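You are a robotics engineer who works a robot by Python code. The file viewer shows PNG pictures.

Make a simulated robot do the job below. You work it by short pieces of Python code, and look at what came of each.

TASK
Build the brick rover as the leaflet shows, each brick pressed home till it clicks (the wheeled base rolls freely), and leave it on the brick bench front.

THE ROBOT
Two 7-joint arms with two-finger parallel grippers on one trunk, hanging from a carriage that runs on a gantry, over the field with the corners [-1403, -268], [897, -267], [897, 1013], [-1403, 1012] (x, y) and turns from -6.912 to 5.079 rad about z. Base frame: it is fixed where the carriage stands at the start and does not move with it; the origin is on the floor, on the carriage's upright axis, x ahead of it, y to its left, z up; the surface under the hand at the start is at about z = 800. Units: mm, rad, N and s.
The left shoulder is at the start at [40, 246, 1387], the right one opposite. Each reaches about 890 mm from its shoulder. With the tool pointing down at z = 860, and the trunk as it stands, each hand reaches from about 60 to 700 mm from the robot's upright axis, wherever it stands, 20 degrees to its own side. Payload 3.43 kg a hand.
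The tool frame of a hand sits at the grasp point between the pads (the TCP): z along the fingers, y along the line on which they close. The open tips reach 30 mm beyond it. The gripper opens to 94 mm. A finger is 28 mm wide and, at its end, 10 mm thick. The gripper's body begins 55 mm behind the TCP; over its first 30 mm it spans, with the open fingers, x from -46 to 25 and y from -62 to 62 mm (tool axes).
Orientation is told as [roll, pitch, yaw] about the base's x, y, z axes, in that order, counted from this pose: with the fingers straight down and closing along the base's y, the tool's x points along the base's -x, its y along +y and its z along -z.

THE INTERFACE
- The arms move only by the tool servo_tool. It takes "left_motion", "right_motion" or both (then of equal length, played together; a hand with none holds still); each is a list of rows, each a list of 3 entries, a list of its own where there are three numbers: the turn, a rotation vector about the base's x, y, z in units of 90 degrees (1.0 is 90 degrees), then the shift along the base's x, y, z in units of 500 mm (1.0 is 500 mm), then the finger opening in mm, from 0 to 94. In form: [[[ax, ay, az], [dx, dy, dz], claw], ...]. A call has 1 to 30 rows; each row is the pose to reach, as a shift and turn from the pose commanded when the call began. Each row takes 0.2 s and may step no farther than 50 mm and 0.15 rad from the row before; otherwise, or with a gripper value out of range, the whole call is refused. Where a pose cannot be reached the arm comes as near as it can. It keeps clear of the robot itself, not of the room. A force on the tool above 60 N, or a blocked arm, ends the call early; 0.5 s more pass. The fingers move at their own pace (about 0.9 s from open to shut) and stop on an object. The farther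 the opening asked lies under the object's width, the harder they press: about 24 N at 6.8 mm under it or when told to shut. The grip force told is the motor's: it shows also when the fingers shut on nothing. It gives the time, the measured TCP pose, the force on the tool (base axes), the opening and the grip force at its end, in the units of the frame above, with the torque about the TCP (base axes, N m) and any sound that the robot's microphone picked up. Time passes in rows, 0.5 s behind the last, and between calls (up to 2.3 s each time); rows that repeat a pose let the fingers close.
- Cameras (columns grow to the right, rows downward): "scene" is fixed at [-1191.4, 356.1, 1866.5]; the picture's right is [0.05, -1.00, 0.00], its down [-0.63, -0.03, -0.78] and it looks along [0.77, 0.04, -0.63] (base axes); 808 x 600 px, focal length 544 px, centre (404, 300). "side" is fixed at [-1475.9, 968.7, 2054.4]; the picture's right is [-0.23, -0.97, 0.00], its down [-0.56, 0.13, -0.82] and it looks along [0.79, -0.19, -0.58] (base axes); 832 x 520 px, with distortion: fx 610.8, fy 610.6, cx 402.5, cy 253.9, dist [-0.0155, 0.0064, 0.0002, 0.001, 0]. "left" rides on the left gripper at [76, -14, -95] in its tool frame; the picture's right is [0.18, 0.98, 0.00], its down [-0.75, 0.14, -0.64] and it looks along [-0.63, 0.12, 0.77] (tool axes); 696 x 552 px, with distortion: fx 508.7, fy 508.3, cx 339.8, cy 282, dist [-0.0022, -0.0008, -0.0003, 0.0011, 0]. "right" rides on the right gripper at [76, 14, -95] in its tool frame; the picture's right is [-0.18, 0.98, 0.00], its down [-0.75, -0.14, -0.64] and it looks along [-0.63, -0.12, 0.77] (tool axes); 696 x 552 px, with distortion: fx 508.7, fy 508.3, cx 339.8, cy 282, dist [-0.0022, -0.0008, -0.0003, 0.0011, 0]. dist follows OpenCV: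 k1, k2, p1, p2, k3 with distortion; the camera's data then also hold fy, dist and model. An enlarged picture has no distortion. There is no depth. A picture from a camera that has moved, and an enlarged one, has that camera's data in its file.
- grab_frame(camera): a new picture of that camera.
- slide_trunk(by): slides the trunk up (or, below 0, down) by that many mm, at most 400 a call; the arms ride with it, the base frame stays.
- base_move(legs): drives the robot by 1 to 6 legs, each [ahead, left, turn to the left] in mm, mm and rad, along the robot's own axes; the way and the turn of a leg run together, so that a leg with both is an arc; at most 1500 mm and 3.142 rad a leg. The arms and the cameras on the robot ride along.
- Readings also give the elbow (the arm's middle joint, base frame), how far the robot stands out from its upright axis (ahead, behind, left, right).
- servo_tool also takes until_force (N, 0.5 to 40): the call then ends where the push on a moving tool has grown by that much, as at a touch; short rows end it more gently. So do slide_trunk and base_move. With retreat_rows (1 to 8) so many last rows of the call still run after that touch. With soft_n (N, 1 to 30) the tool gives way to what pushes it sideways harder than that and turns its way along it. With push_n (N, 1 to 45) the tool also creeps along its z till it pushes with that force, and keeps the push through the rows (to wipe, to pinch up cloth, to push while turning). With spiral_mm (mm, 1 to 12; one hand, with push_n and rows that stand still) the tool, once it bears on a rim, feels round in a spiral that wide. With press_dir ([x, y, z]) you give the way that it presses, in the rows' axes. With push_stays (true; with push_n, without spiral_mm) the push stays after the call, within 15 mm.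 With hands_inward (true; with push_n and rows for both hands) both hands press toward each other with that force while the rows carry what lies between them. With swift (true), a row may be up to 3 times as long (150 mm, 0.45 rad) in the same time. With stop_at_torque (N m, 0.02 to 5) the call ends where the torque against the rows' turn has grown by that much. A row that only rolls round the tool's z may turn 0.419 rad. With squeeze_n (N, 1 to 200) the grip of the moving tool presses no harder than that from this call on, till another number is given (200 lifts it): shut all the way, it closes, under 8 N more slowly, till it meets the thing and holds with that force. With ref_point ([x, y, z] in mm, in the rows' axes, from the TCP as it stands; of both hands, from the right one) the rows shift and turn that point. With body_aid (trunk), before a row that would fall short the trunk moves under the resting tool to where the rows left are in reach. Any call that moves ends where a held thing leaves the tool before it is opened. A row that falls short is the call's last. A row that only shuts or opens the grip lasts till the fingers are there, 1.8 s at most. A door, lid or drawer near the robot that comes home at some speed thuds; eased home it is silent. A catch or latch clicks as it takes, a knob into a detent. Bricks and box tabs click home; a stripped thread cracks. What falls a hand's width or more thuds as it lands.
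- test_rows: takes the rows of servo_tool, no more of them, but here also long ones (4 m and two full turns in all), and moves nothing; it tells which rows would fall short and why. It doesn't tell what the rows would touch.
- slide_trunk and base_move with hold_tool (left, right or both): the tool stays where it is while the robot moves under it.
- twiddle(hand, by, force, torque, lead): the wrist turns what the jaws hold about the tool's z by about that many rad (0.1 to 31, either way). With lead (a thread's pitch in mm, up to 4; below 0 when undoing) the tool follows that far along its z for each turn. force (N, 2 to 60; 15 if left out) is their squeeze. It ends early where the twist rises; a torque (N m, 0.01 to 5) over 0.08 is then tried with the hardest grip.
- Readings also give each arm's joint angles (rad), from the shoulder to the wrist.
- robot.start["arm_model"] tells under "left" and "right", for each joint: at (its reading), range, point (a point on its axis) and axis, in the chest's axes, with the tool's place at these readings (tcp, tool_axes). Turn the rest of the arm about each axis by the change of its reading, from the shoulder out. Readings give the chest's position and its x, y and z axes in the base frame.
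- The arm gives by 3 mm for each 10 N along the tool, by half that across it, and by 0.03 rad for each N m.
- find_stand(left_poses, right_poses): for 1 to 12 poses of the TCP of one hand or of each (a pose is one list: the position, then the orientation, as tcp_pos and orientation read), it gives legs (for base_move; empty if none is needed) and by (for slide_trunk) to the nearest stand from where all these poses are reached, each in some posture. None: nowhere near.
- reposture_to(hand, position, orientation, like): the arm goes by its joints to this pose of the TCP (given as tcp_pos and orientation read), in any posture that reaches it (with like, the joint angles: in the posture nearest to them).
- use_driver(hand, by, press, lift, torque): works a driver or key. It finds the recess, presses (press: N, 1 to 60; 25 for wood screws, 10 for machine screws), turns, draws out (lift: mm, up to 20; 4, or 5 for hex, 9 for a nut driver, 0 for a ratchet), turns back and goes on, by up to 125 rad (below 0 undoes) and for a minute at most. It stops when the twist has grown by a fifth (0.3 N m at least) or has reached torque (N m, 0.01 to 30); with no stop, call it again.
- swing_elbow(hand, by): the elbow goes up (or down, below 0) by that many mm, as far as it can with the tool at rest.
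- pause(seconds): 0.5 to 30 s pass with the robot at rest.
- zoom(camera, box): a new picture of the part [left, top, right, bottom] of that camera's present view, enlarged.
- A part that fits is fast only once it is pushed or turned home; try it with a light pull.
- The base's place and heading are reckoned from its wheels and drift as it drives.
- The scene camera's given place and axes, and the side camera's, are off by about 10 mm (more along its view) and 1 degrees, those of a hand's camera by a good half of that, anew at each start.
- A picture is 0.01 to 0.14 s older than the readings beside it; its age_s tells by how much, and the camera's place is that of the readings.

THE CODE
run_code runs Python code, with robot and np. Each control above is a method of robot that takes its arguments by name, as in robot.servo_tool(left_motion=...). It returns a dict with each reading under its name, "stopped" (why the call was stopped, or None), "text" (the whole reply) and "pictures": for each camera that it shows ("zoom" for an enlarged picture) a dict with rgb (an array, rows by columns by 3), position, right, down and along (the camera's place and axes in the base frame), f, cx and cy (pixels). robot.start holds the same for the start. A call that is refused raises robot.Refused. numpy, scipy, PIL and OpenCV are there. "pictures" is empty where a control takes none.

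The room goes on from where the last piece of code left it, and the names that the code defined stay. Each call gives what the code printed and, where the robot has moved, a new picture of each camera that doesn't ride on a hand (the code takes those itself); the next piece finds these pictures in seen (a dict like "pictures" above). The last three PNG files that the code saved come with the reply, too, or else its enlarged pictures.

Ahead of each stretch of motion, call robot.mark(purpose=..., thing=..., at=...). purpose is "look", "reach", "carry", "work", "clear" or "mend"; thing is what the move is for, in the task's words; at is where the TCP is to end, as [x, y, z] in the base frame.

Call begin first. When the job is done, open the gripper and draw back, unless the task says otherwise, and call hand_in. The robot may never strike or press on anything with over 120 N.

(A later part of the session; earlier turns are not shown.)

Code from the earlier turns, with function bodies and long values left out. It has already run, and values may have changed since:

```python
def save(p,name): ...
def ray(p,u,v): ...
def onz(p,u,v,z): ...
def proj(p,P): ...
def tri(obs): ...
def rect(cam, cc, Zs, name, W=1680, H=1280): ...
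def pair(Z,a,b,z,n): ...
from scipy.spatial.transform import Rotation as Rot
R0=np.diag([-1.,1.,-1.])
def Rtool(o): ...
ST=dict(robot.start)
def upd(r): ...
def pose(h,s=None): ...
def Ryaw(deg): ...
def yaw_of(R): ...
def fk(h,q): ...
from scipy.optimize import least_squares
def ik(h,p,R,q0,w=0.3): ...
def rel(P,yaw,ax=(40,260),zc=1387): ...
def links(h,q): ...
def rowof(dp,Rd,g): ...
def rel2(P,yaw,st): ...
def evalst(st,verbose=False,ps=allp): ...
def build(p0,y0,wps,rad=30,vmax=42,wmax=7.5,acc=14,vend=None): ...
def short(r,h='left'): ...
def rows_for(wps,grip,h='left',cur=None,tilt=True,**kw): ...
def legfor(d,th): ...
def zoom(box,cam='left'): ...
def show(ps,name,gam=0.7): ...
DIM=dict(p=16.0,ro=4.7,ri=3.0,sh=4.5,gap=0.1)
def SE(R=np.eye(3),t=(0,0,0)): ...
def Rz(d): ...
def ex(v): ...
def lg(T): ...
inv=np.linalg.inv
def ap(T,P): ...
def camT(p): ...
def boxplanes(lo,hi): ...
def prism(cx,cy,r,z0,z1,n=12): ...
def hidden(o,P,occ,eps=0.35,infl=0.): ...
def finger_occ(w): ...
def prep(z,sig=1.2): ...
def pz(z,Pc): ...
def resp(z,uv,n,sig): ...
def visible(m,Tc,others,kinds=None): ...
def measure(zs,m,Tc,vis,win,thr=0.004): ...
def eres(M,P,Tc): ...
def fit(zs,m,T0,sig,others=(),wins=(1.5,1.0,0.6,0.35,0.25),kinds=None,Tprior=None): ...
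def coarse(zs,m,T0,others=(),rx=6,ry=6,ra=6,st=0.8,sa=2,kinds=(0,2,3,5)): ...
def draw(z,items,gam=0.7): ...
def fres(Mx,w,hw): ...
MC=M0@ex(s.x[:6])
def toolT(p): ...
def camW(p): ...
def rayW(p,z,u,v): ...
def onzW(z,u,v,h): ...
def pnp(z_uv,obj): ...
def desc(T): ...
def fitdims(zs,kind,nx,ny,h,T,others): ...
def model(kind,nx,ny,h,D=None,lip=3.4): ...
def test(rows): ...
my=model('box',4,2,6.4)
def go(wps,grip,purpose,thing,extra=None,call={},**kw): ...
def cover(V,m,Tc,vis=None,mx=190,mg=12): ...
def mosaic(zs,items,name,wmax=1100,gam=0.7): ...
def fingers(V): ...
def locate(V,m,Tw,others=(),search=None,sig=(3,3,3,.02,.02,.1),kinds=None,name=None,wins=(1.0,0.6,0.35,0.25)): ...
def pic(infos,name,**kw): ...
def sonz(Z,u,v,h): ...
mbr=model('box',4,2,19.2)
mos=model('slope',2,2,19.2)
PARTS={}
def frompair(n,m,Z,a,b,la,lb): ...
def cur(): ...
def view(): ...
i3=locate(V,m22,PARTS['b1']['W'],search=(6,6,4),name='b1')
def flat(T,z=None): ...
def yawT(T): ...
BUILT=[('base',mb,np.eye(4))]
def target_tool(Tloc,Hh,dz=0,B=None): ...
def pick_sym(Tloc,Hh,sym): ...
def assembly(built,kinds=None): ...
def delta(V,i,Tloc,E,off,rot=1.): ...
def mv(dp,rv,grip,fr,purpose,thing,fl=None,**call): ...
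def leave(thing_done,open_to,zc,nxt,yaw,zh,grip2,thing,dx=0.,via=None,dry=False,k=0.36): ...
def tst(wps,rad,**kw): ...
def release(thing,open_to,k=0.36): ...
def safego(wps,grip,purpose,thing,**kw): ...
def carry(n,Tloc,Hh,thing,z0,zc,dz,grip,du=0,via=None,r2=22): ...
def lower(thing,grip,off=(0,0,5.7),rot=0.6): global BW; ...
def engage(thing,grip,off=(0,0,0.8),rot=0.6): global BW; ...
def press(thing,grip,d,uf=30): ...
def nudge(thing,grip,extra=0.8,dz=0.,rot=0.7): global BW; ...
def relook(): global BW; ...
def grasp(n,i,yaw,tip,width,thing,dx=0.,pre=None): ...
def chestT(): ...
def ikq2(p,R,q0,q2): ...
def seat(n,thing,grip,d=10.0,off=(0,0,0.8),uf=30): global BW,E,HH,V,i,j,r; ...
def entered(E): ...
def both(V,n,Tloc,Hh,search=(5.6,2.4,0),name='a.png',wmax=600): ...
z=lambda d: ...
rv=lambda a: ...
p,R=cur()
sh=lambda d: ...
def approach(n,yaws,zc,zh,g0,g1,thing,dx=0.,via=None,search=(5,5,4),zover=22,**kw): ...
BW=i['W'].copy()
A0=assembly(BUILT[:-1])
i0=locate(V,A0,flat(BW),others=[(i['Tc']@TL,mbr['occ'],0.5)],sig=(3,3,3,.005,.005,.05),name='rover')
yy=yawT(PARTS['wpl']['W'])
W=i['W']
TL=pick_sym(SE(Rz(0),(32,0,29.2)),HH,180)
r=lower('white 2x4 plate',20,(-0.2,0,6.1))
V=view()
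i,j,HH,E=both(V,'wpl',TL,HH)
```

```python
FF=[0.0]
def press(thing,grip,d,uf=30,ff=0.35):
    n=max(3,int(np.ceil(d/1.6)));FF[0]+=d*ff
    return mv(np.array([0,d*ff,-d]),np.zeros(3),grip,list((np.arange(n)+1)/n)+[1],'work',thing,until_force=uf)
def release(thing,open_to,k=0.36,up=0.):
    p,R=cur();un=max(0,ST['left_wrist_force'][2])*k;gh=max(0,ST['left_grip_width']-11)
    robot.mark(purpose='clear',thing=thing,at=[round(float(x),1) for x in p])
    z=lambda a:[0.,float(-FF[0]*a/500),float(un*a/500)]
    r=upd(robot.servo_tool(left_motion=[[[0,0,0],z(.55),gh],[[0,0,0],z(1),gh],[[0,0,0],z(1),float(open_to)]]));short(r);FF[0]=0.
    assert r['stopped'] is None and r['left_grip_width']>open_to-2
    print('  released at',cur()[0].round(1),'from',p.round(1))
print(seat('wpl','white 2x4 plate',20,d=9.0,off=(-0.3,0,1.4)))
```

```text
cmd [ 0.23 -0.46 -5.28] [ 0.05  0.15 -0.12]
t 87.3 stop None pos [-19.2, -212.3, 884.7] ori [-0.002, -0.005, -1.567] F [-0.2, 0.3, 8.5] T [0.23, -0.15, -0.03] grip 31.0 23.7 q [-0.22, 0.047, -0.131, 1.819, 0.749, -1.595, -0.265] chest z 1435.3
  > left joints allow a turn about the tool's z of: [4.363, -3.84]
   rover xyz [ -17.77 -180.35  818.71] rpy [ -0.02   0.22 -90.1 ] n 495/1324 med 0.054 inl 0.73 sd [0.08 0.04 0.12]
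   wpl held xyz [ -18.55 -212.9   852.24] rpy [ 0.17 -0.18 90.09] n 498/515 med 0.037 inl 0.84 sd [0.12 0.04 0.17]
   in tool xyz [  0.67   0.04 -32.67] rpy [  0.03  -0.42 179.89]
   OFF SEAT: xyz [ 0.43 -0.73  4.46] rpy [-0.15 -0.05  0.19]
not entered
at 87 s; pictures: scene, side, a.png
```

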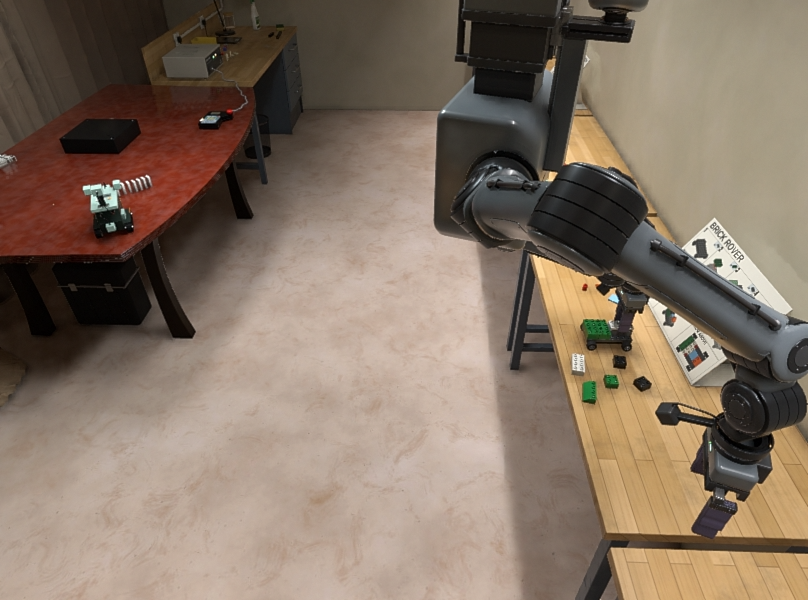

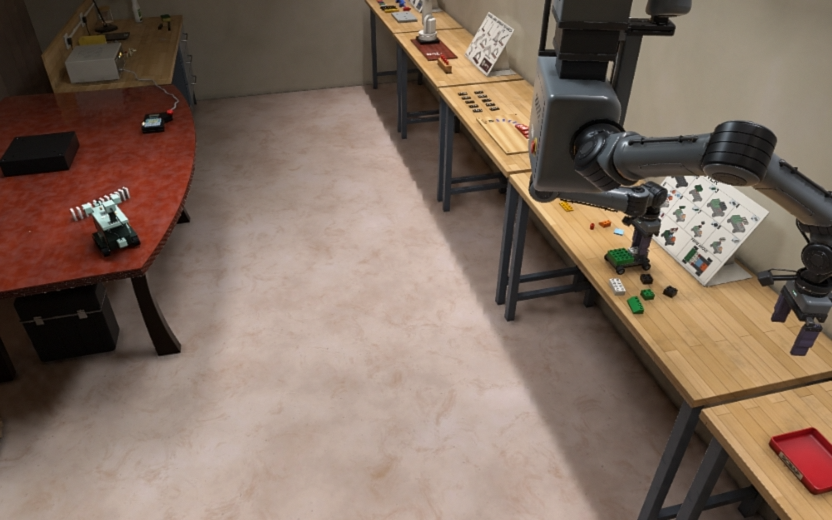

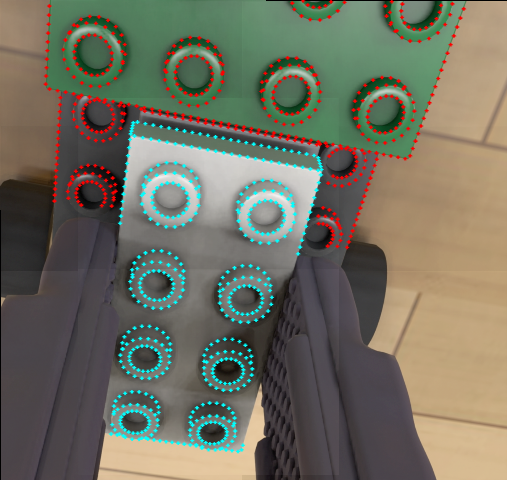

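```python
def mvs(pts,grip,purpose,thing,**call):
    rows=[[[0.,0.,0.],[float(x/500) for x in d],float(grip)] for d in pts]
    robot.mark(purpose=purpose,thing=thing,at=[round(float(x),1) for x in cur()[0]+pts[-1]])
    print('  cmd',np.round(pts[-1],2))
    r=upd(robot.servo_tool(left_motion=rows,**call));short(r);return r
BW=i['W'].copy()
r=mvs([(0,0,3.2),(0.4,1.5,5.0),(0.8,3.0,5.2),(0.8,2.3,4.7),(0.8,1.5,4.2)],20,'mend','white 2x4 plate')
V=view();i,j,HH,E=both(V,'wpl',TL,HH,wmax=400)
```

```text
cmd [0.8 1.5 4.2]
t 88.6 stop None pos [-16.4, -208.6, 886.6] ori [-0.003, -0.009, -1.567] F [0.5, -0.3, 0.6] T [0.05, -0.01, -0.01] grip 31.0 24.2 q [-0.23, 0.049, -0.129, 1.831, 0.749, -1.595, -0.267] chest z 1435.2
  > left joints allow a turn about the tool's z of: [4.363, -3.84]
   rover xyz [ -17.51 -178.52  819.2 ] rpy [ -0.01   0.14 -90.11] n 440/1256 med 0.049 inl 0.74 sd [0.08 0.04 0.12]
   wpl held xyz [ -17.04 -209.54  853.9 ] rpy [ 0.21 -0.03 90.1 ] n 494/515 med 0.038 inl 0.84 sd [0.13 0.04 0.18]
   in tool xyz [  0.63   0.03 -32.61] rpy [  0.03  -0.46 179.9 ]
   OFF SEAT: xyz [-1.07  0.52  5.58] rpy [-0.2  -0.11  0.21]
at 89 s; pictures: scene, side, a.png
```

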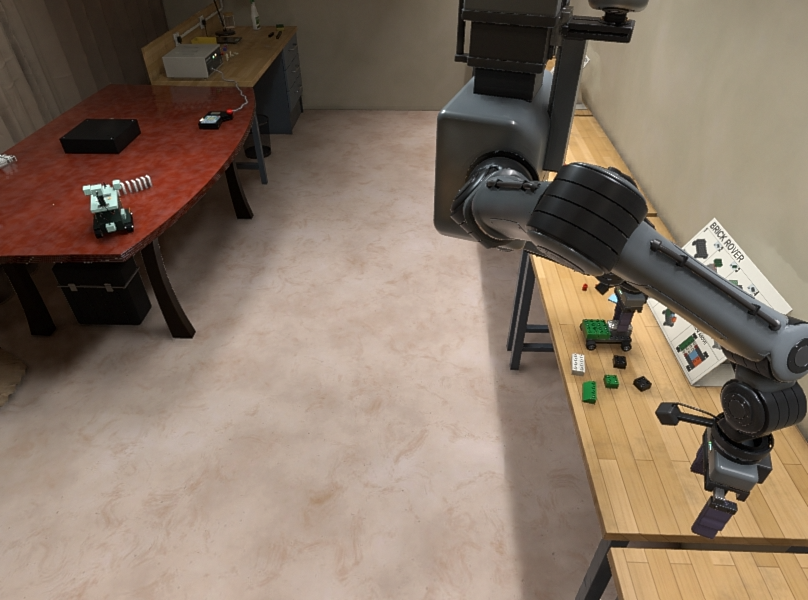

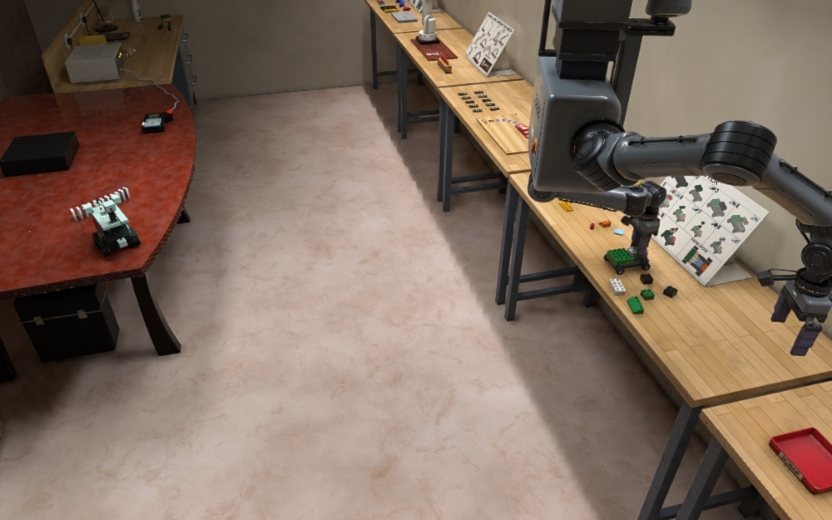

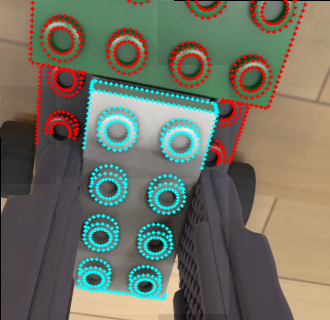

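```python
BW=i['W'].copy()
r=mvs([(-0.3,-0.68,-0.4),(-0.3,-0.68,-1.0),(-0.3,-0.68,-2.2),(-0.3,-0.68,-3.6)],20,'work','white 2x4 plate',until_force=12)
V=view();i,j,HH,E=both(V,'wpl',TL,HH,wmax=400)
def entered(E,b=(-0.35,0.38)):
    z=E[2,3]-b[1];l=np.hypot(E[0,3]-b[0],E[1,3]);return (z<3.4 and l<0.7) or (z<3.7 and l<0.3)
if entered(E):
    BW=i['W'].copy();r=press('white 2x4 plate',20,9.5,28)
    V=view();i,j,HH,E=both(V,'wpl',TL,HH,wmax=600)
```

```text
cmd [-0.3  -0.68 -3.6 ]
t 89.7 stop None pos [-17.4, -211.6, 886.6] ori [-0.005, -0.005, -1.571] F [0.2, 0.6, 7.2] T [0.14, 0.08, 0.03] grip 31.0 23.6 q [-0.223, 0.04, -0.12, 1.82, 0.744, -1.593, -0.274] chest z 1435.3
  > left joints allow a turn about the tool's z of: [4.363, -3.84]
   rover xyz [ -18.04 -180.44  819.55] rpy [  0.05   0.16 -90.22] n 430/1301 med 0.044 inl 0.75 sd [0.09 0.04 0.13]
   wpl held xyz [ -17.35 -212.65  853.01] rpy [ 0.34 -0.21 89.93] n 500/515 med 0.036 inl 0.83 sd [0.12 0.04 0.17]
   in tool xyz [  0.66   0.04 -32.65] rpy [  0.03  -0.43 179.9 ]
   OFF SEAT: xyz [0.11 0.84 4.35] rpy [-0.38  0.04  0.15]
at 90 s; pictures: scene, side, a.png
```

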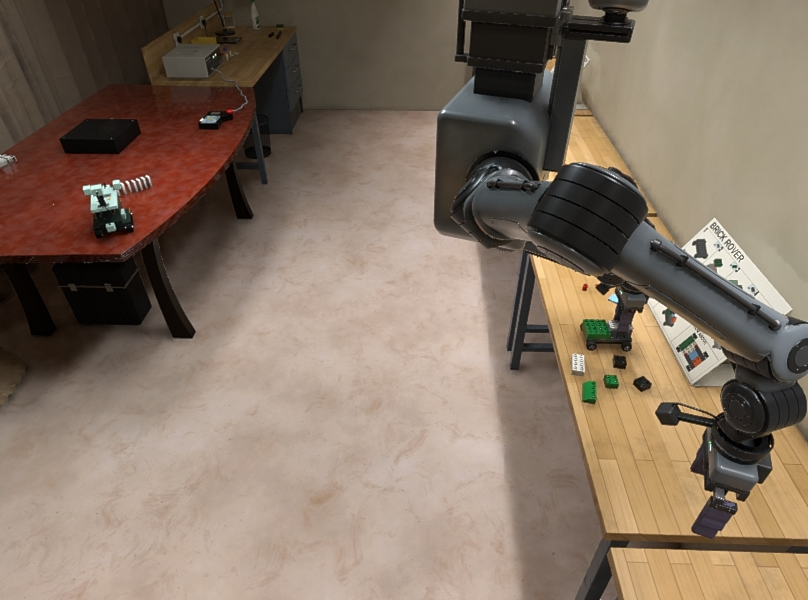

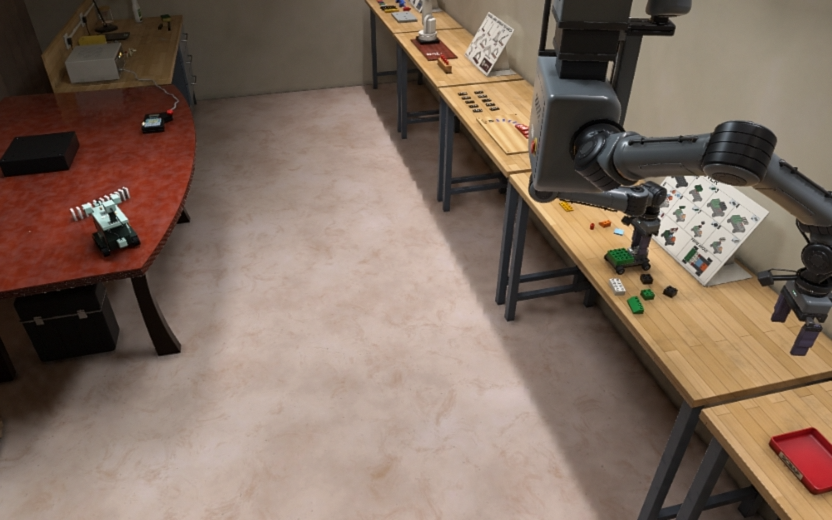

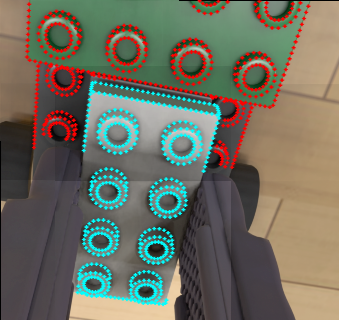

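```python
def vnudge(thing,grip,extra=0.8,dy=0.,dz=0.):
    global BW
    BW=i['W'].copy();d=-(E[1,3]+np.sign(E[1,3])*extra)
    return mvs([(d*a,dy*a,dz*a) for a in(.3,.55,.8,1,1)],grip,'work',thing)
r=vnudge('white 2x4 plate',20,0.9,dy=0.4)
V=view();i,j,HH,E=both(V,'wpl',TL,HH,wmax=400)
if entered(E):
    BW=i['W'].copy();r=press('white 2x4 plate',20,9.5,28)
    V=view();i,j,HH,E=both(V,'wpl',TL,HH,wmax=600)
```

```text
cmd [-1.74  0.4   0.  ]
t 91.0 stop None pos [-18.1, -210.8, 884.6] ori [-0.001, -0.01, -1.569] F [2.2, 0.2, 4.7] T [0.04, -0.05, 0.0] grip 31.0 24.5 q [-0.225, 0.045, -0.133, 1.82, 0.747, -1.588, -0.265] chest z 1435.2
  > left joints allow a turn about the tool's z of: [4.363, -3.84]
   rover xyz [ -18.23 -179.49  819.27] rpy [ -0.09   0.15 -90.01] n 439/1259 med 0.045 inl 0.72 sd [0.08 0.04 0.12]
   wpl held xyz [ -18.29 -211.37  851.8 ] rpy [ 0.1   0.07 90.04] n 497/516 med 0.036 inl 0.84 sd [0.12 0.04 0.17]
   in tool xyz [  0.66   0.05 -32.65] rpy [  0.02  -0.45 179.9 ]
   OFF SEAT: xyz [-0.21 -0.11  3.42] rpy [-0.   -0.22  0.05]
  cmd [ 0.    3.32 -9.5 ] [0. 0. 0.]
t 92.6 stop None pos [-17.4, -210.3, 881.8] ori [-0.002, -0.013, -1.57] F [2.3, 0.2, 20.1] T [0.06, -0.1, -0.07] grip 31.0 23.6 q [-0.23, 0.031, -0.122, 1.815, 0.744, -1.571, -0.274] chest z 1434.7
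  > left joints allow a turn about the tool's z of: [4.538, -3.84]
  > heard: click
   rover xyz [ -18.22 -179.3   819.87] rpy [ -0.     0.21 -90.08] n 445/1251 med 0.049 inl 0.73 sd [0.08 0.04 0.11]
   wpl held xyz [ -18.36 -211.12  849.5 ] rpy [ 0.06  0.05 89.97] n 500/515 med 0.033 inl 0.87 sd [0.1  0.04 0.14]
   in tool xyz [  0.57   0.04 -32.48] rpy [ -0.01  -0.65 179.89]
   OFF SEAT: xyz [-0.28 -0.1   0.55] rpy [-0.06 -0.25  0.04]
at 93 s; pictures: scene, side, a.png
```

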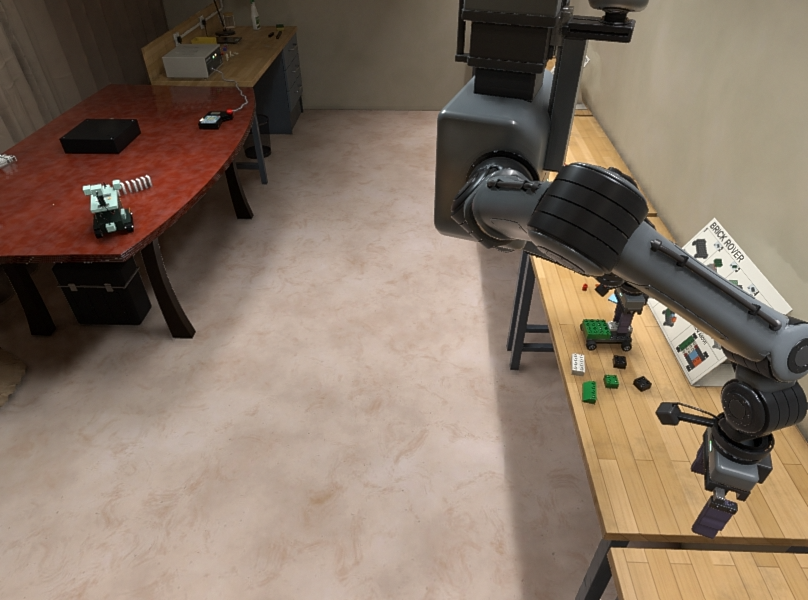

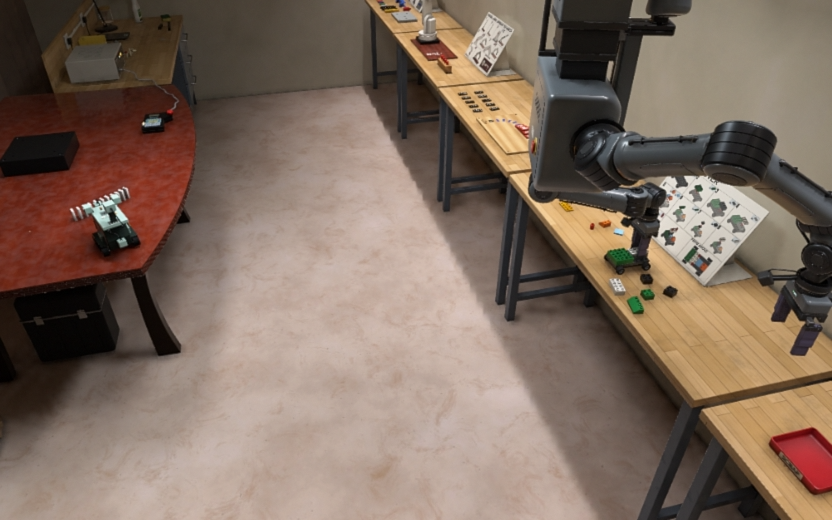

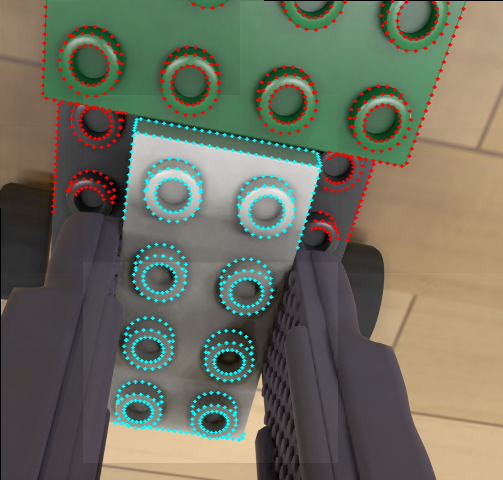

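```python
BUILT.append(('wpl',my,TL));BW=i['W'].copy()
release('white 2x4 plate',44);V,i=relook()
PARTS['orange']['W']=flat(PARTS['orange']['W'],797.4);yy=yawT(PARTS['orange']['W'])
V,i,yw=approach('orange',[yy],902,856,44,48,'orange slope',dx=-1.5,zover=25)
i2=locate(V,mos,i['W'],name='orange');pic([i2],'a.png',wmax=800)
```

```text
t 93.8 stop None pos [-21.2, -209.2, 878.4] ori [-0.002, -0.003, -1.569] F [0.2, 1.0, -0.1] T [-0.01, 0.0, -0.02] grip 43.9 0.1 q [-0.222, 0.033, -0.124, 1.805, 0.74, -1.576, -0.271] chest z 1435.3
  > left joints allow a turn about the tool's z of: [4.363, -3.84]
  released at [ -20.7 -209.8  878.7] from [ -18.4 -210.2  882. ]
   rover xyz [ -18.76 -179.54  818.75] rpy [ -0.02   0.03 -89.98] n 1145/1987 med 0.058 inl 0.79 sd [0.06 0.04 0.09]
t 97.8 stop None pos [229.7, -232.7, 856.3] ori [-0.001, -0.002, 0.162] F [0.5, 0.6, -0.4] T [-0.02, 0.02, 0.01] grip 47.7 0.0 q [0.077, -0.059, 0.73, 1.511, 1.154, -1.464, 0.194] chest z 1435.4
  > left joints allow a turn about the tool's z of: [6.283, -4.363]
  rows 18 miss [0.8  0.12 0.57] xyz [ 229.57 -232.51  856.57] rpy [-0.07 -0.04  9.26]
   orange xyz [ 230.38 -232.42  796.66] rpy [-0.02  0.08  9.84] n 215/283 med 0.053 inl 0.73 sd [0.15 0.08 0.33]
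   orange xyz [ 230.55 -232.37  796.6 ] rpy [-0.24 -0.13 10.05] n 231/283 med 0.053 inl 0.71 sd [0.14 0.09 0.33]
at 98 s; pictures: scene, side, a.png
```

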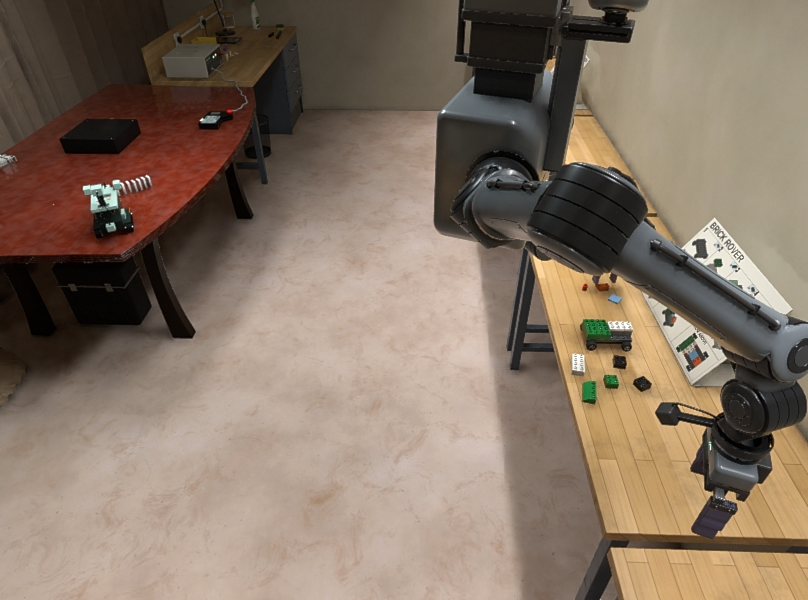

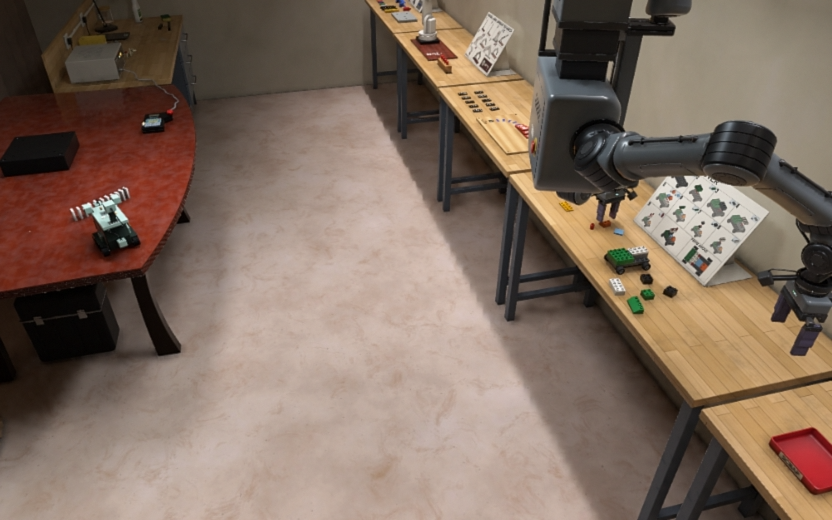

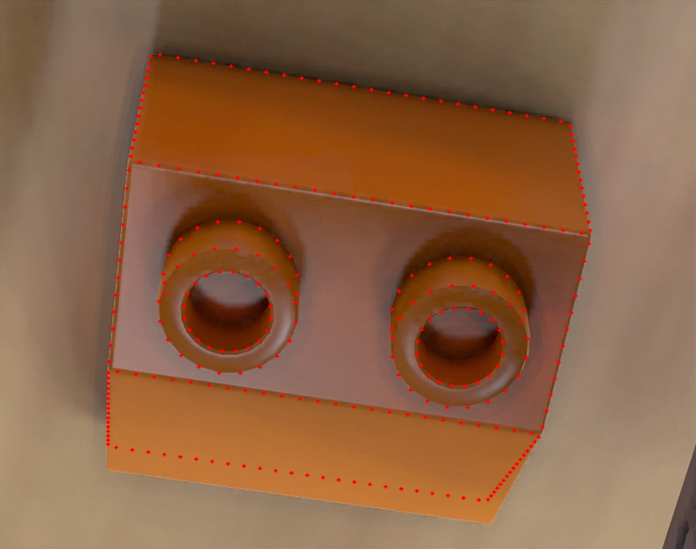

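```python
def fitdims2(info,kind,nx,ny,h,lip=6.,free=('ro','ri','sh','gap','h'),wins=(0.5,0.3,0.25)):
    D=dict(DIM);D.update(h=h,lip=lip,kx=0.);T=info['Tc']
    for w in wins:
        m=model(kind,nx,ny,D['h'],D,D['lip']);M=measure(info['zs'],m,T,visible(m,T,info['oth']),w)
        def f(u):
            D2=dict(D);D2.update(zip(free,u[6:]));m2=model(kind,nx,ny,D2['h'],D2,D2['lip'])
            return np.r_[eres(M,m2['P'],T@ex(u[:6]))*np.sqrt(M[:,5]),u[3:6]*5]
        s=least_squares(f,np.r_[np.zeros(6),[D[k] for k in free]],loss='cauchy',f_scale=0.06)
        D.update(zip(free,s.x[6:]));T=T@ex(s.x[:6])
    print(kind,nx,ny,{k:round(float(D[k]),3) for k in free},np.median(np.abs(s.fun)).round(3),'shift',lg(inv(info['Tc'])@T)[:3].round(2));return D,T
fitdims2(j,'box',4,2,6.4)
fitdims2(i3,'box',2,2,19.2)
D_,T_=fitdims2(i2,'slope',2,2,19.2,free=('ro','ri','sh','gap','h','lip','kx'),wins=(1.2,0.5,0.3,0.25))
m_=model('slope',2,2,D_['h'],D_,D_['lip'])
mosaic(i2['zs'],[(m_,T_,visible(m_,T_,[]),(255,0,0))],'a.png',wmax=700);print(desc(V['C']@T_))
```

```text
box 4 2 {'ro': 4.643, 'ri': 2.951, 'sh': 4.249, 'gap': 0.244, 'h': 6.454} 0.024 shift [-0.21 -0.04 -0.43]
Traceback (most recent call last):
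  File "code57", line 13, in <module>
    fitdims2(i3,'box',2,2,19.2)
    ~~~~~~~~^^^^^^^^^^^^^^^^^^^
  File "code57", line 9, in fitdims2
    s=least_squares(f,np.r_[np.zeros(6),[D[k] for k in free]],loss='cauchy',f_scale=0.06)
  File "code57", line 8, in f
    return np.r_[eres(M,m2['P'],T@ex(u[:6]))*np.sqrt(M[:,5]),u[3:6]*5]
                 ~~~~^^^^^^^^^^^^^^^^^^^^^^^
  File "code14", line 104, in eres
    Pc=ap(Tc,P[M[:,0].astype(int)]);return ((Pc[:,:2]/Pc[:,2:]-M[:,1:3])*M[:,3:5]).sum(1)*Pc[:,2]
             ~^^^^^^^^^^^^^^^^^^^^
IndexError: index 452 is out of bounds for axis 0 with size 452
at 98 s; pictures: none, as the robot has not moved
```

```python
DIM.update(ro=4.64,ri=2.95,sh=4.23,gap=0.245)
D_,T_=fitdims2(i2,'slope',2,2,19.2,free=('lip','kx'),wins=(1.2,0.5,0.3,0.25));print(desc(V['C']@T_))
D2_,T2_=fitdims2(i2,'slope',2,2,19.2,lip=D_['lip'],free=('gap','sh','h','lip','kx'),wins=(0.5,0.3,0.25))
m_=model('slope',2,2,D_['h'],D_,D_['lip'])
mosaic(i2['zs'],[(m_,T_,visible(m_,T_,[]),(255,0,0))],'a.png',wmax=600)
```

```text
slope 2 2 {'lip': 6.857, 'kx': -0.204} 0.029 shift [ 0.23  0.14 -0.44]
xyz [ 230.75 -232.19  796.16] rpy [-0.07 -0.25 10.3 ]
slope 2 2 {'gap': 0.293, 'sh': 3.933, 'h': 19.219, 'lip': 6.899, 'kx': -0.31} 0.021 shift [-0.03  0.1   0.04]
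at 98 s; pictures: a.png
```

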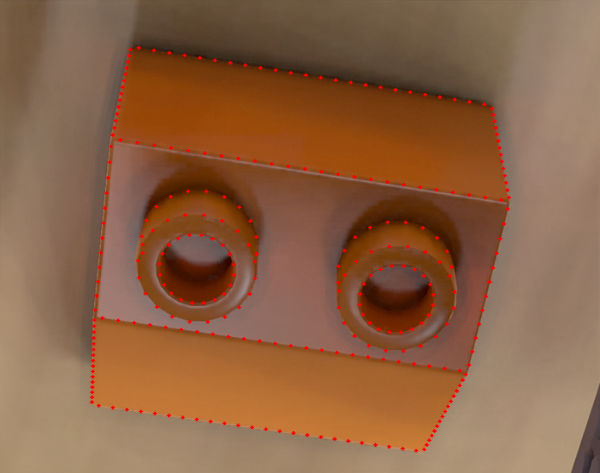

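```python
DIM.update(gap=0.255,sh=4.18,kx=-0.25)
mb=model('box',8,4,10.0);my=model('box',4,2,6.4);mbr=model('box',4,2,19.2);m22=model('box',2,2,19.2);mtile=model('tile',2,2,6.4)
mos=model('slope',2,2,19.2,lip=6.9);mgs=model('slope',2,4,19.2,lip=6.9);mrd=model('round',1,1,19.2)
for n,m in dict(orange=mos,blue=mtile,white=mbr,b1=m22,b2=m22,gs=mgs,red1=mrd,red2=mrd).items(): PARTS[n]['m']=m
BUILT[:]=[(n,m,T) for (n,_,T),m in zip(BUILT,[mb,mbr,mbr,mbr,my])]
def entered(E,b=(-0.1,0.15)):
    z=E[2,3]-b[1];l=np.hypot(E[0,3]-b[0],E[1,3]);return (z<3.45 and l<0.7) or (z<3.7 and l<0.3)
def lower(thing,grip,off=(-0.9,0,5.6)):
    global BW
    BW=i['W'].copy();e=Rot.from_matrix(E[:3,:3]).as_rotvec();rot=np.where(np.abs(np.degrees(e))>[0.55,0.55,0.25],0.6,0.)
    dp,rv=delta(V,i,TL,E,off,rot)
    return mv(dp,rv,grip,[.25,.55,.82,1],'carry',thing,fl=[.3,.6,.85,1])
i=locate(V,mos,i2['W'],name='orange');W=i['W']
V,j,HH=grasp('orange',i,yawT(W),3.4,31.4,'orange slope',dx=-1.5)
TL=SE(Rz(0),(48,0,35.6))
r=carry('orange',TL,HH,'orange slope',880,908,13,20,du=-3.0,r2=14)
V=view();i,j,HH,E=both(V,'orange',TL,HH,search=(5.6,3.2,2))
assert np.hypot(E[0,3],E[1,3])<8 and i['inl']>0.6 and j['inl']>0.6
r=lower('orange slope',20)
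V=view();i,j,HH,E=both(V,'orange',TL,HH)
```

```text
orange xyz [ 230.7  -232.21  796.23] rpy [-0.09 -0.13 10.31] n 279/283 med 0.032 inl 0.81 sd [0.12 0.07 0.21]
t 99.9 stop None pos [229.8, -233.1, 830.5] ori [0.002, 0.001, 0.188] F [-0.2, 0.9, 0.1] T [0.02, 0.03, 0.0] grip 31.0 24.3 q [0.162, -0.119, 0.88, 1.433, 1.026, -1.337, 0.216] chest z 1435.4
  > left joints allow a turn about the tool's z of: [6.283, -4.189]
  rows 5 miss [-0.14 -1.25  0.73] xyz [ 229.08 -233.73  830.36] rpy [ 0.12  0.07 10.78]
   orange held xyz [ 232.02 -232.85  796.66] rpy [-0.02 -0.01 11.95] n 135/185 med 0.073 inl 0.61 sd [0.3  0.27 0.45]
   in tool xyz [  3.09   0.25 -33.69] rpy [-0.14 -0.08  1.18]
t 104.1 stop None pos [-19.4, -220.8, 901.2] ori [0.002, 0.001, -1.597] F [0.7, 0.5, -0.5] T [0.02, 0.01, -0.01] grip 31.0 23.5 q [-0.206, 0.079, -0.131, 1.85, 0.653, -1.651, -0.194] chest z 1436.2
  > left joints allow a turn about the tool's z of: [4.189, -3.665]
  rows 19 miss [ 0.42  0.88 -0.08] xyz [ -18.6  -220.61  900.97] rpy [  0.13   0.07 -91.48]
   rover xyz [ -17.24 -180.17  818.89] rpy [  0.22   0.1  -89.92] n 789/1867 med 0.059 inl 0.67 sd [0.07 0.04 0.13]
   orange held xyz [ -18.37 -223.32  867.56] rpy [  0.03  -0.07 -90.37] n 151/183 med 0.074 inl 0.64 sd [0.3  0.11 0.42]
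   in tool xyz [  2.74   0.23 -33.41] rpy [-0.1  -0.13  1.11]
   OFF SEAT: xyz [-4.93 -1.   13.15] rpy [-0.19 -0.17 -0.45]
  cmd [ 1.02 -4.02 -7.55] [-0.   -0.    0.27]
t 105.0 stop None pos [-17.4, -224.3, 895.5] ori [0.0, 0.0, -1.589] F [-0.4, -0.5, 0.3] T [-0.01, 0.0, 0.0] grip 31.0 23.6 q [-0.195, 0.059, -0.106, 1.819, 0.648, -1.632, -0.208] chest z 1436.2
  > left joints allow a turn about the tool's z of: [4.189, -3.665]
   rover xyz [ -18.88 -179.94  819.03] rpy [  0.03   0.06 -89.57] n 744/1878 med 0.046 inl 0.72 sd [0.06 0.04 0.12]
   orange held xyz [ -17.91 -227.28  861.04] rpy [ -0.08  -0.1  -90.03] n 150/183 med 0.069 inl 0.65 sd [0.27 0.11 0.4 ]
   in tool xyz [  2.68   0.26 -33.32] rpy [-0.06 -0.16  1.03]
   OFF SEAT: xyz [-0.7   0.64  6.47] rpy [-0.11 -0.16 -0.47]
at 105 s; pictures: scene, side, a.png
```

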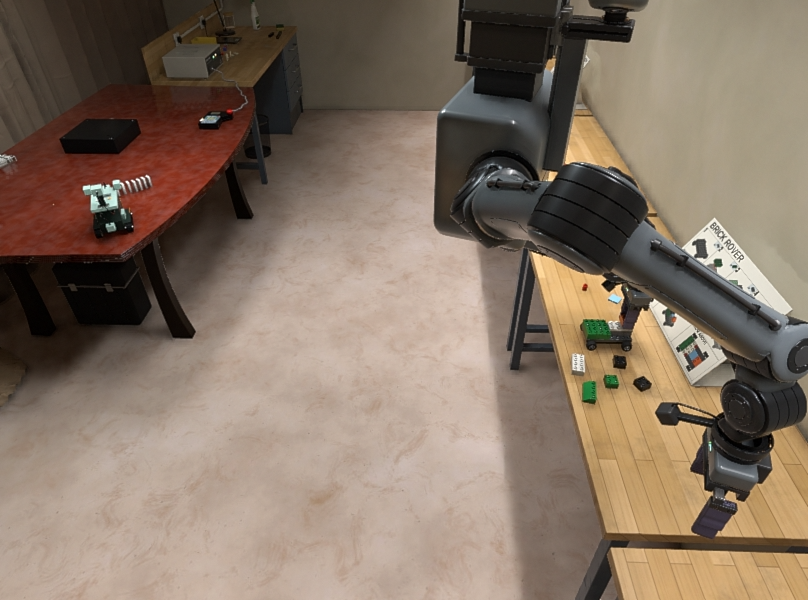

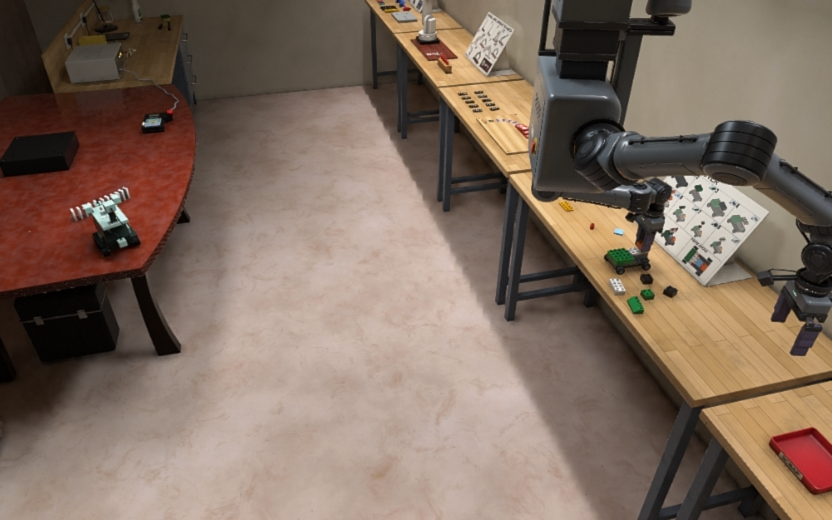

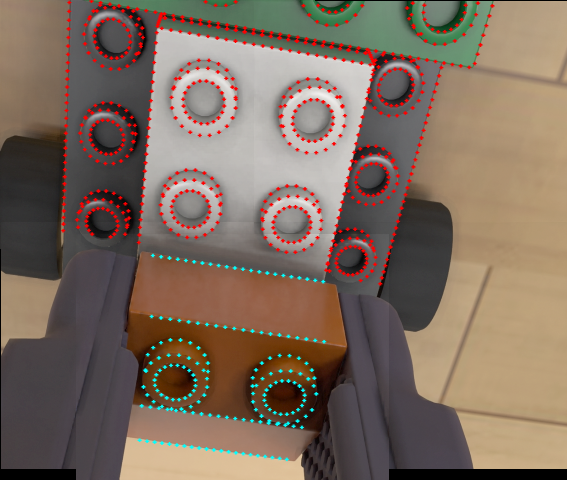

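```python
def squared(Hh):
    A=SE(R0)@Hh;M=A[:3,:3];yaw=90*round(yawT(A)/90);P=M@Rz(-yaw);pitch=np.arctan2(P[0,2],P[2,2])
    return SE(R0)@SE(Rot.from_euler('y',pitch).as_matrix()@Rz(yaw),(A[0,3],0.04,A[2,3]))
def heldfit(V,m,Hh,others=(),search=(2.0,0,0),zs=None):
    w=V['st']['left_grip_width'];oc=[]
    for s in(-1,1):
        for (x0,x1,y0,y1,z0,z1) in ((-14.6,13,0.9,11,-60,31.6),(-17,15.5,-1.6,21,-60,13)):
            ys=sorted([s*(w/2+y0),s*(w/2+y1)]);oc.append(boxplanes((x0,ys[0],z0),(x1,ys[1],z1)))
    oth=[(inv(MC),oc,0.)]+list(others);H0=squared(Hh);Tc=inv(MC)@H0
    zs=zs or cover(V,m,Tc,mg=20)
    sw=abs(round(yawT(SE(R0)@H0)/90))%2==1
    sig=[2,.12,2,.003,.012,.003] if not sw else [.12,2,2,.012,.003,.003]
    T0=coarse(zs,m,Tc,oth,*((search[1],search[0],0) if sw else search),st=0.4) if search else Tc
    T,k=fit(zs,m,T0,sig,oth,wins=(0.8,0.5,0.3,0.25),Tprior=Tc);k.update(zs=zs,Tc=T,m=m,oth=oth,W=V['C']@T)
    print('   held',desc(SE(R0)@MC@T),'n %d/%d med %.3f inl %.2f'%(k['n'],k['nv'],k['med'],k['inl']),k['sd'][:3].round(2))
    return k
def both(V,n,Tloc,Hh,search=(5.6,2.4,0),name='a.png',wmax=600):
    m=PARTS[n]['m'];A=assembly(BUILT);Tj=inv(MC)@Hh
    i=locate(V,A,flat(BW),others=[(Tj,m['occ'],1.2)],search=search,sig=(3,3,3,.005,.005,.05),name='rover')
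    j=heldfit(V,m,Hh,[(i['Tc'],A['occ'],0.)]);Hn=MC@j['Tc']
    E=inv(i['Tc']@SE(t=Tloc[:3,3]))@j['Tc']@SE(Tloc[:3,:3].T)
    print('   OFF SEAT:',desc(E))
    if name: pic([i,j],name,wmax=wmax)
    return i,j,Hn,E
i,j,HH,E=both(V,'orange',TL,HH,name=None);pic([j],'a.png',wmax=900,gam=0.55)
```

```text
rover xyz [ -18.88 -179.94  819.03] rpy [  0.03   0.06 -89.57] n 742/1878 med 0.047 inl 0.71 sd [0.06 0.04 0.12]
   held xyz [  2.41   0.06 -33.03] rpy [-0.01 -0.33 -0.03] n 184/225 med 0.031 inl 0.89 [0.15 0.06 0.22]
   OFF SEAT: xyz [-0.98  0.46  6.75] rpy [-0.06 -0.33 -1.52]
at 105 s; pictures: a.png
```

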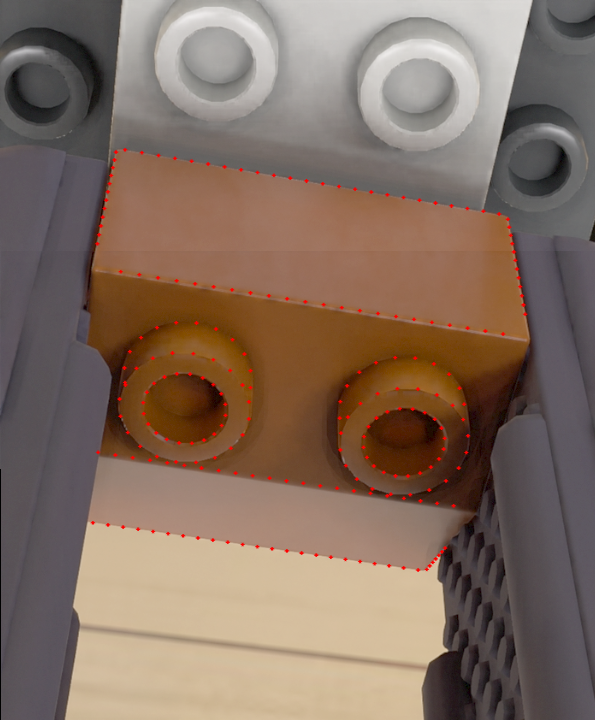

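```python
def trim(thing,grip,off=(-0.45,0,5.0)):
    global BW
    BW=i['W'].copy();e=np.degrees(Rot.from_matrix(E[:3,:3]).as_rotvec());rot=np.where(np.abs(e)>[0.6,0.6,0.3],[.6,.6,1.],0.)
    dp,rv=delta(V,i,TL,E,off,rot)
    return mv(dp,rv,grip,[.4,.8,1],'carry',thing)
def setdown(thing,grip,ub=-0.1,lead=0.35,depth=2.4):
    global BW
    BW=i['W'].copy();du=(ub-lead)-E[0,3];dv=-E[1,3];dz=-(E[2,3]-4.3)
    if abs(du)<0.15: du=0
    return mvs([(dv,-du,dz*0.35),(dv,-du,dz*0.8),(dv,-du,dz-depth*0.45),(dv,-du,dz-depth)],grip,'work',thing,until_force=12)
r=trim('orange slope',20)
V=view();i,j,HH,E=both(V,'orange',TL,HH,wmax=400)
assert abs(E[0,3])<1.2 and abs(E[1,3])<1.2
r=setdown('orange slope',20)
V=view();i,j,HH,E=both(V,'orange',TL,HH,wmax=500);print(entered(E))
```

```text
cmd [-0.51 -0.53 -1.75] [-0.    0.    1.52]
t 106.0 stop None pos [-18.8, -225.5, 891.9] ori [0.0, 0.002, -1.568] F [-0.2, -0.1, 0.3] T [-0.03, -0.01, -0.02] grip 31.0 23.9 q [-0.192, 0.054, -0.106, 1.81, 0.656, -1.625, -0.195] chest z 1436.2
  > left joints allow a turn about the tool's z of: [4.189, -3.665]
   rover xyz [ -18.62 -180.86  818.95] rpy [  0.06   0.14 -89.92] n 724/1854 med 0.052 inl 0.68 sd [0.06 0.04 0.12]
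   held xyz [  2.44   0.06 -33.07] rpy [-0.01 -0.34 -0.02] n 187/225 med 0.036 inl 0.87 [0.16 0.06 0.23]
   OFF SEAT: xyz [-1.31  0.5   4.2 ] rpy [-0.05 -0.35  0.13]
Traceback (most recent call last):
  File "code61", line 14, in <module>
    assert abs(E[0,3])<1.2 and abs(E[1,3])<1.2
           ^^^^^^^^^^^^^^^^^^^^^^^^^^^^^^^^^^^
AssertionError
at 106 s; pictures: scene, side, a.png
```

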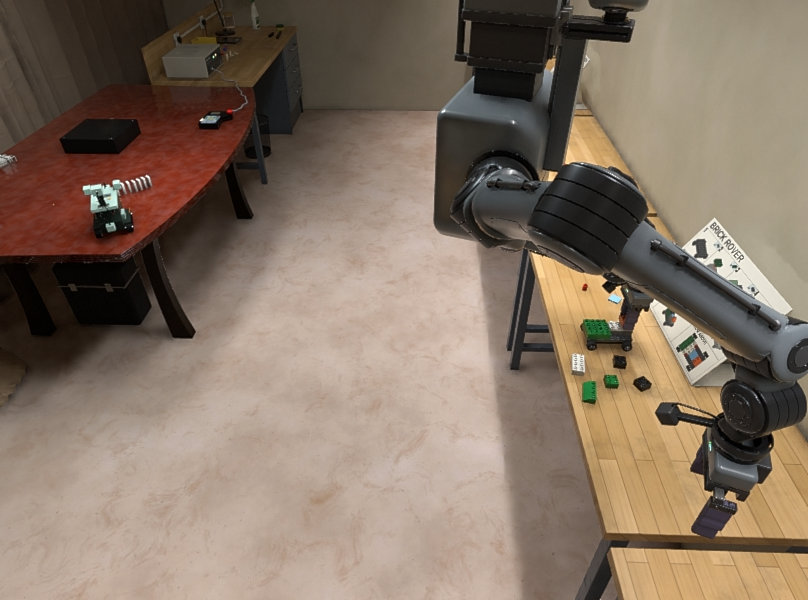

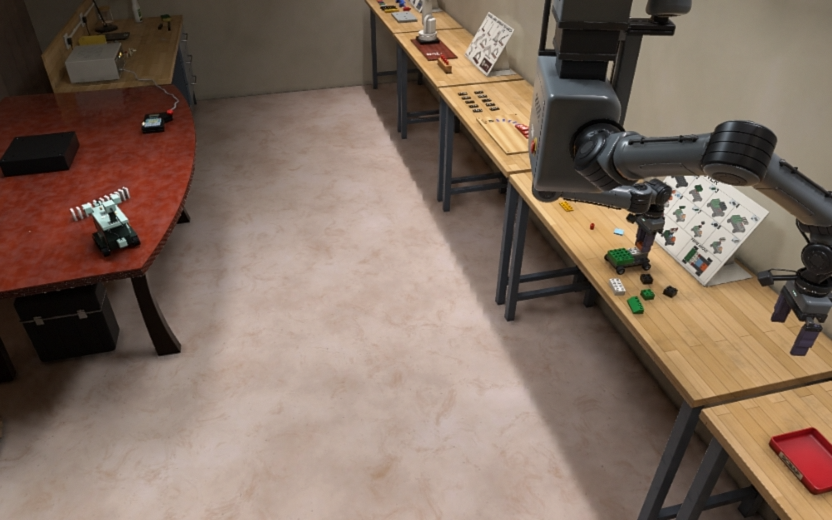

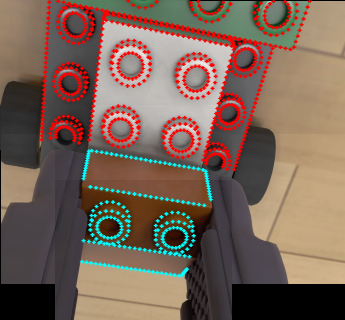

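```python
BW=i['W'].copy()
r=mvs([(0,0,1.5),(-0.3,-0.5,1.6),(-0.55,-1.1,1.3)],20,'carry','orange slope')
V=view();i,j,HH,E=both(V,'orange',TL,HH,wmax=300)
if abs(E[0,3]+0.2)<0.8 and abs(E[1,3])<1.2:
    r=setdown('orange slope',20,lead=0.2)
    V=view();i,j,HH,E=both(V,'orange',TL,HH,wmax=500);print(entered(E))
```

```text
cmd [-0.55 -1.1   1.3 ]
t 107.0 stop None pos [-18.4, -226.2, 893.9] ori [0.0, 0.002, -1.566] F [-0.3, 0.1, -0.2] T [-0.01, -0.02, 0.02] grip 31.0 24.0 q [-0.188, 0.058, -0.11, 1.81, 0.656, -1.63, -0.19] chest z 1436.2
  > left joints allow a turn about the tool's z of: [4.189, -3.665]
   rover xyz [ -18.01 -180.01  819.42] rpy [  0.11   0.13 -89.91] n 737/1879 med 0.046 inl 0.69 sd [0.06 0.04 0.12]
   held xyz [  2.41   0.06 -33.03] rpy [-0.01 -0.35 -0.03] n 182/225 med 0.035 inl 0.89 [0.15 0.06 0.23]
   OFF SEAT: xyz [-0.34 -0.09  5.24] rpy [-0.05 -0.33  0.16]
  cmd [ 0.09  0.   -3.34]
t 108.3 stop None pos [-19.4, -227.1, 891.0] ori [0.0, 0.001, -1.568] F [-0.3, 0.9, 2.8] T [0.01, 0.02, -0.02] grip 31.0 24.3 q [-0.187, 0.051, -0.103, 1.801, 0.653, -1.621, -0.197] chest z 1436.2
  > left joints allow a turn about the tool's z of: [4.363, -3.665]
   rover xyz [ -18.67 -180.91  819.19] rpy [  0.12   0.1  -90.01] n 724/1871 med 0.044 inl 0.71 sd [0.06 0.04 0.12]
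   held xyz [  2.42   0.05 -33.05] rpy [-0.   -0.34 -0.03] n 187/225 med 0.036 inl 0.87 [0.16 0.06 0.23]
   OFF SEAT: xyz [ 0.23 -0.    3.36] rpy [-0.06 -0.38  0.2 ]
True
at 108 s; pictures: scene, side, a.png
```

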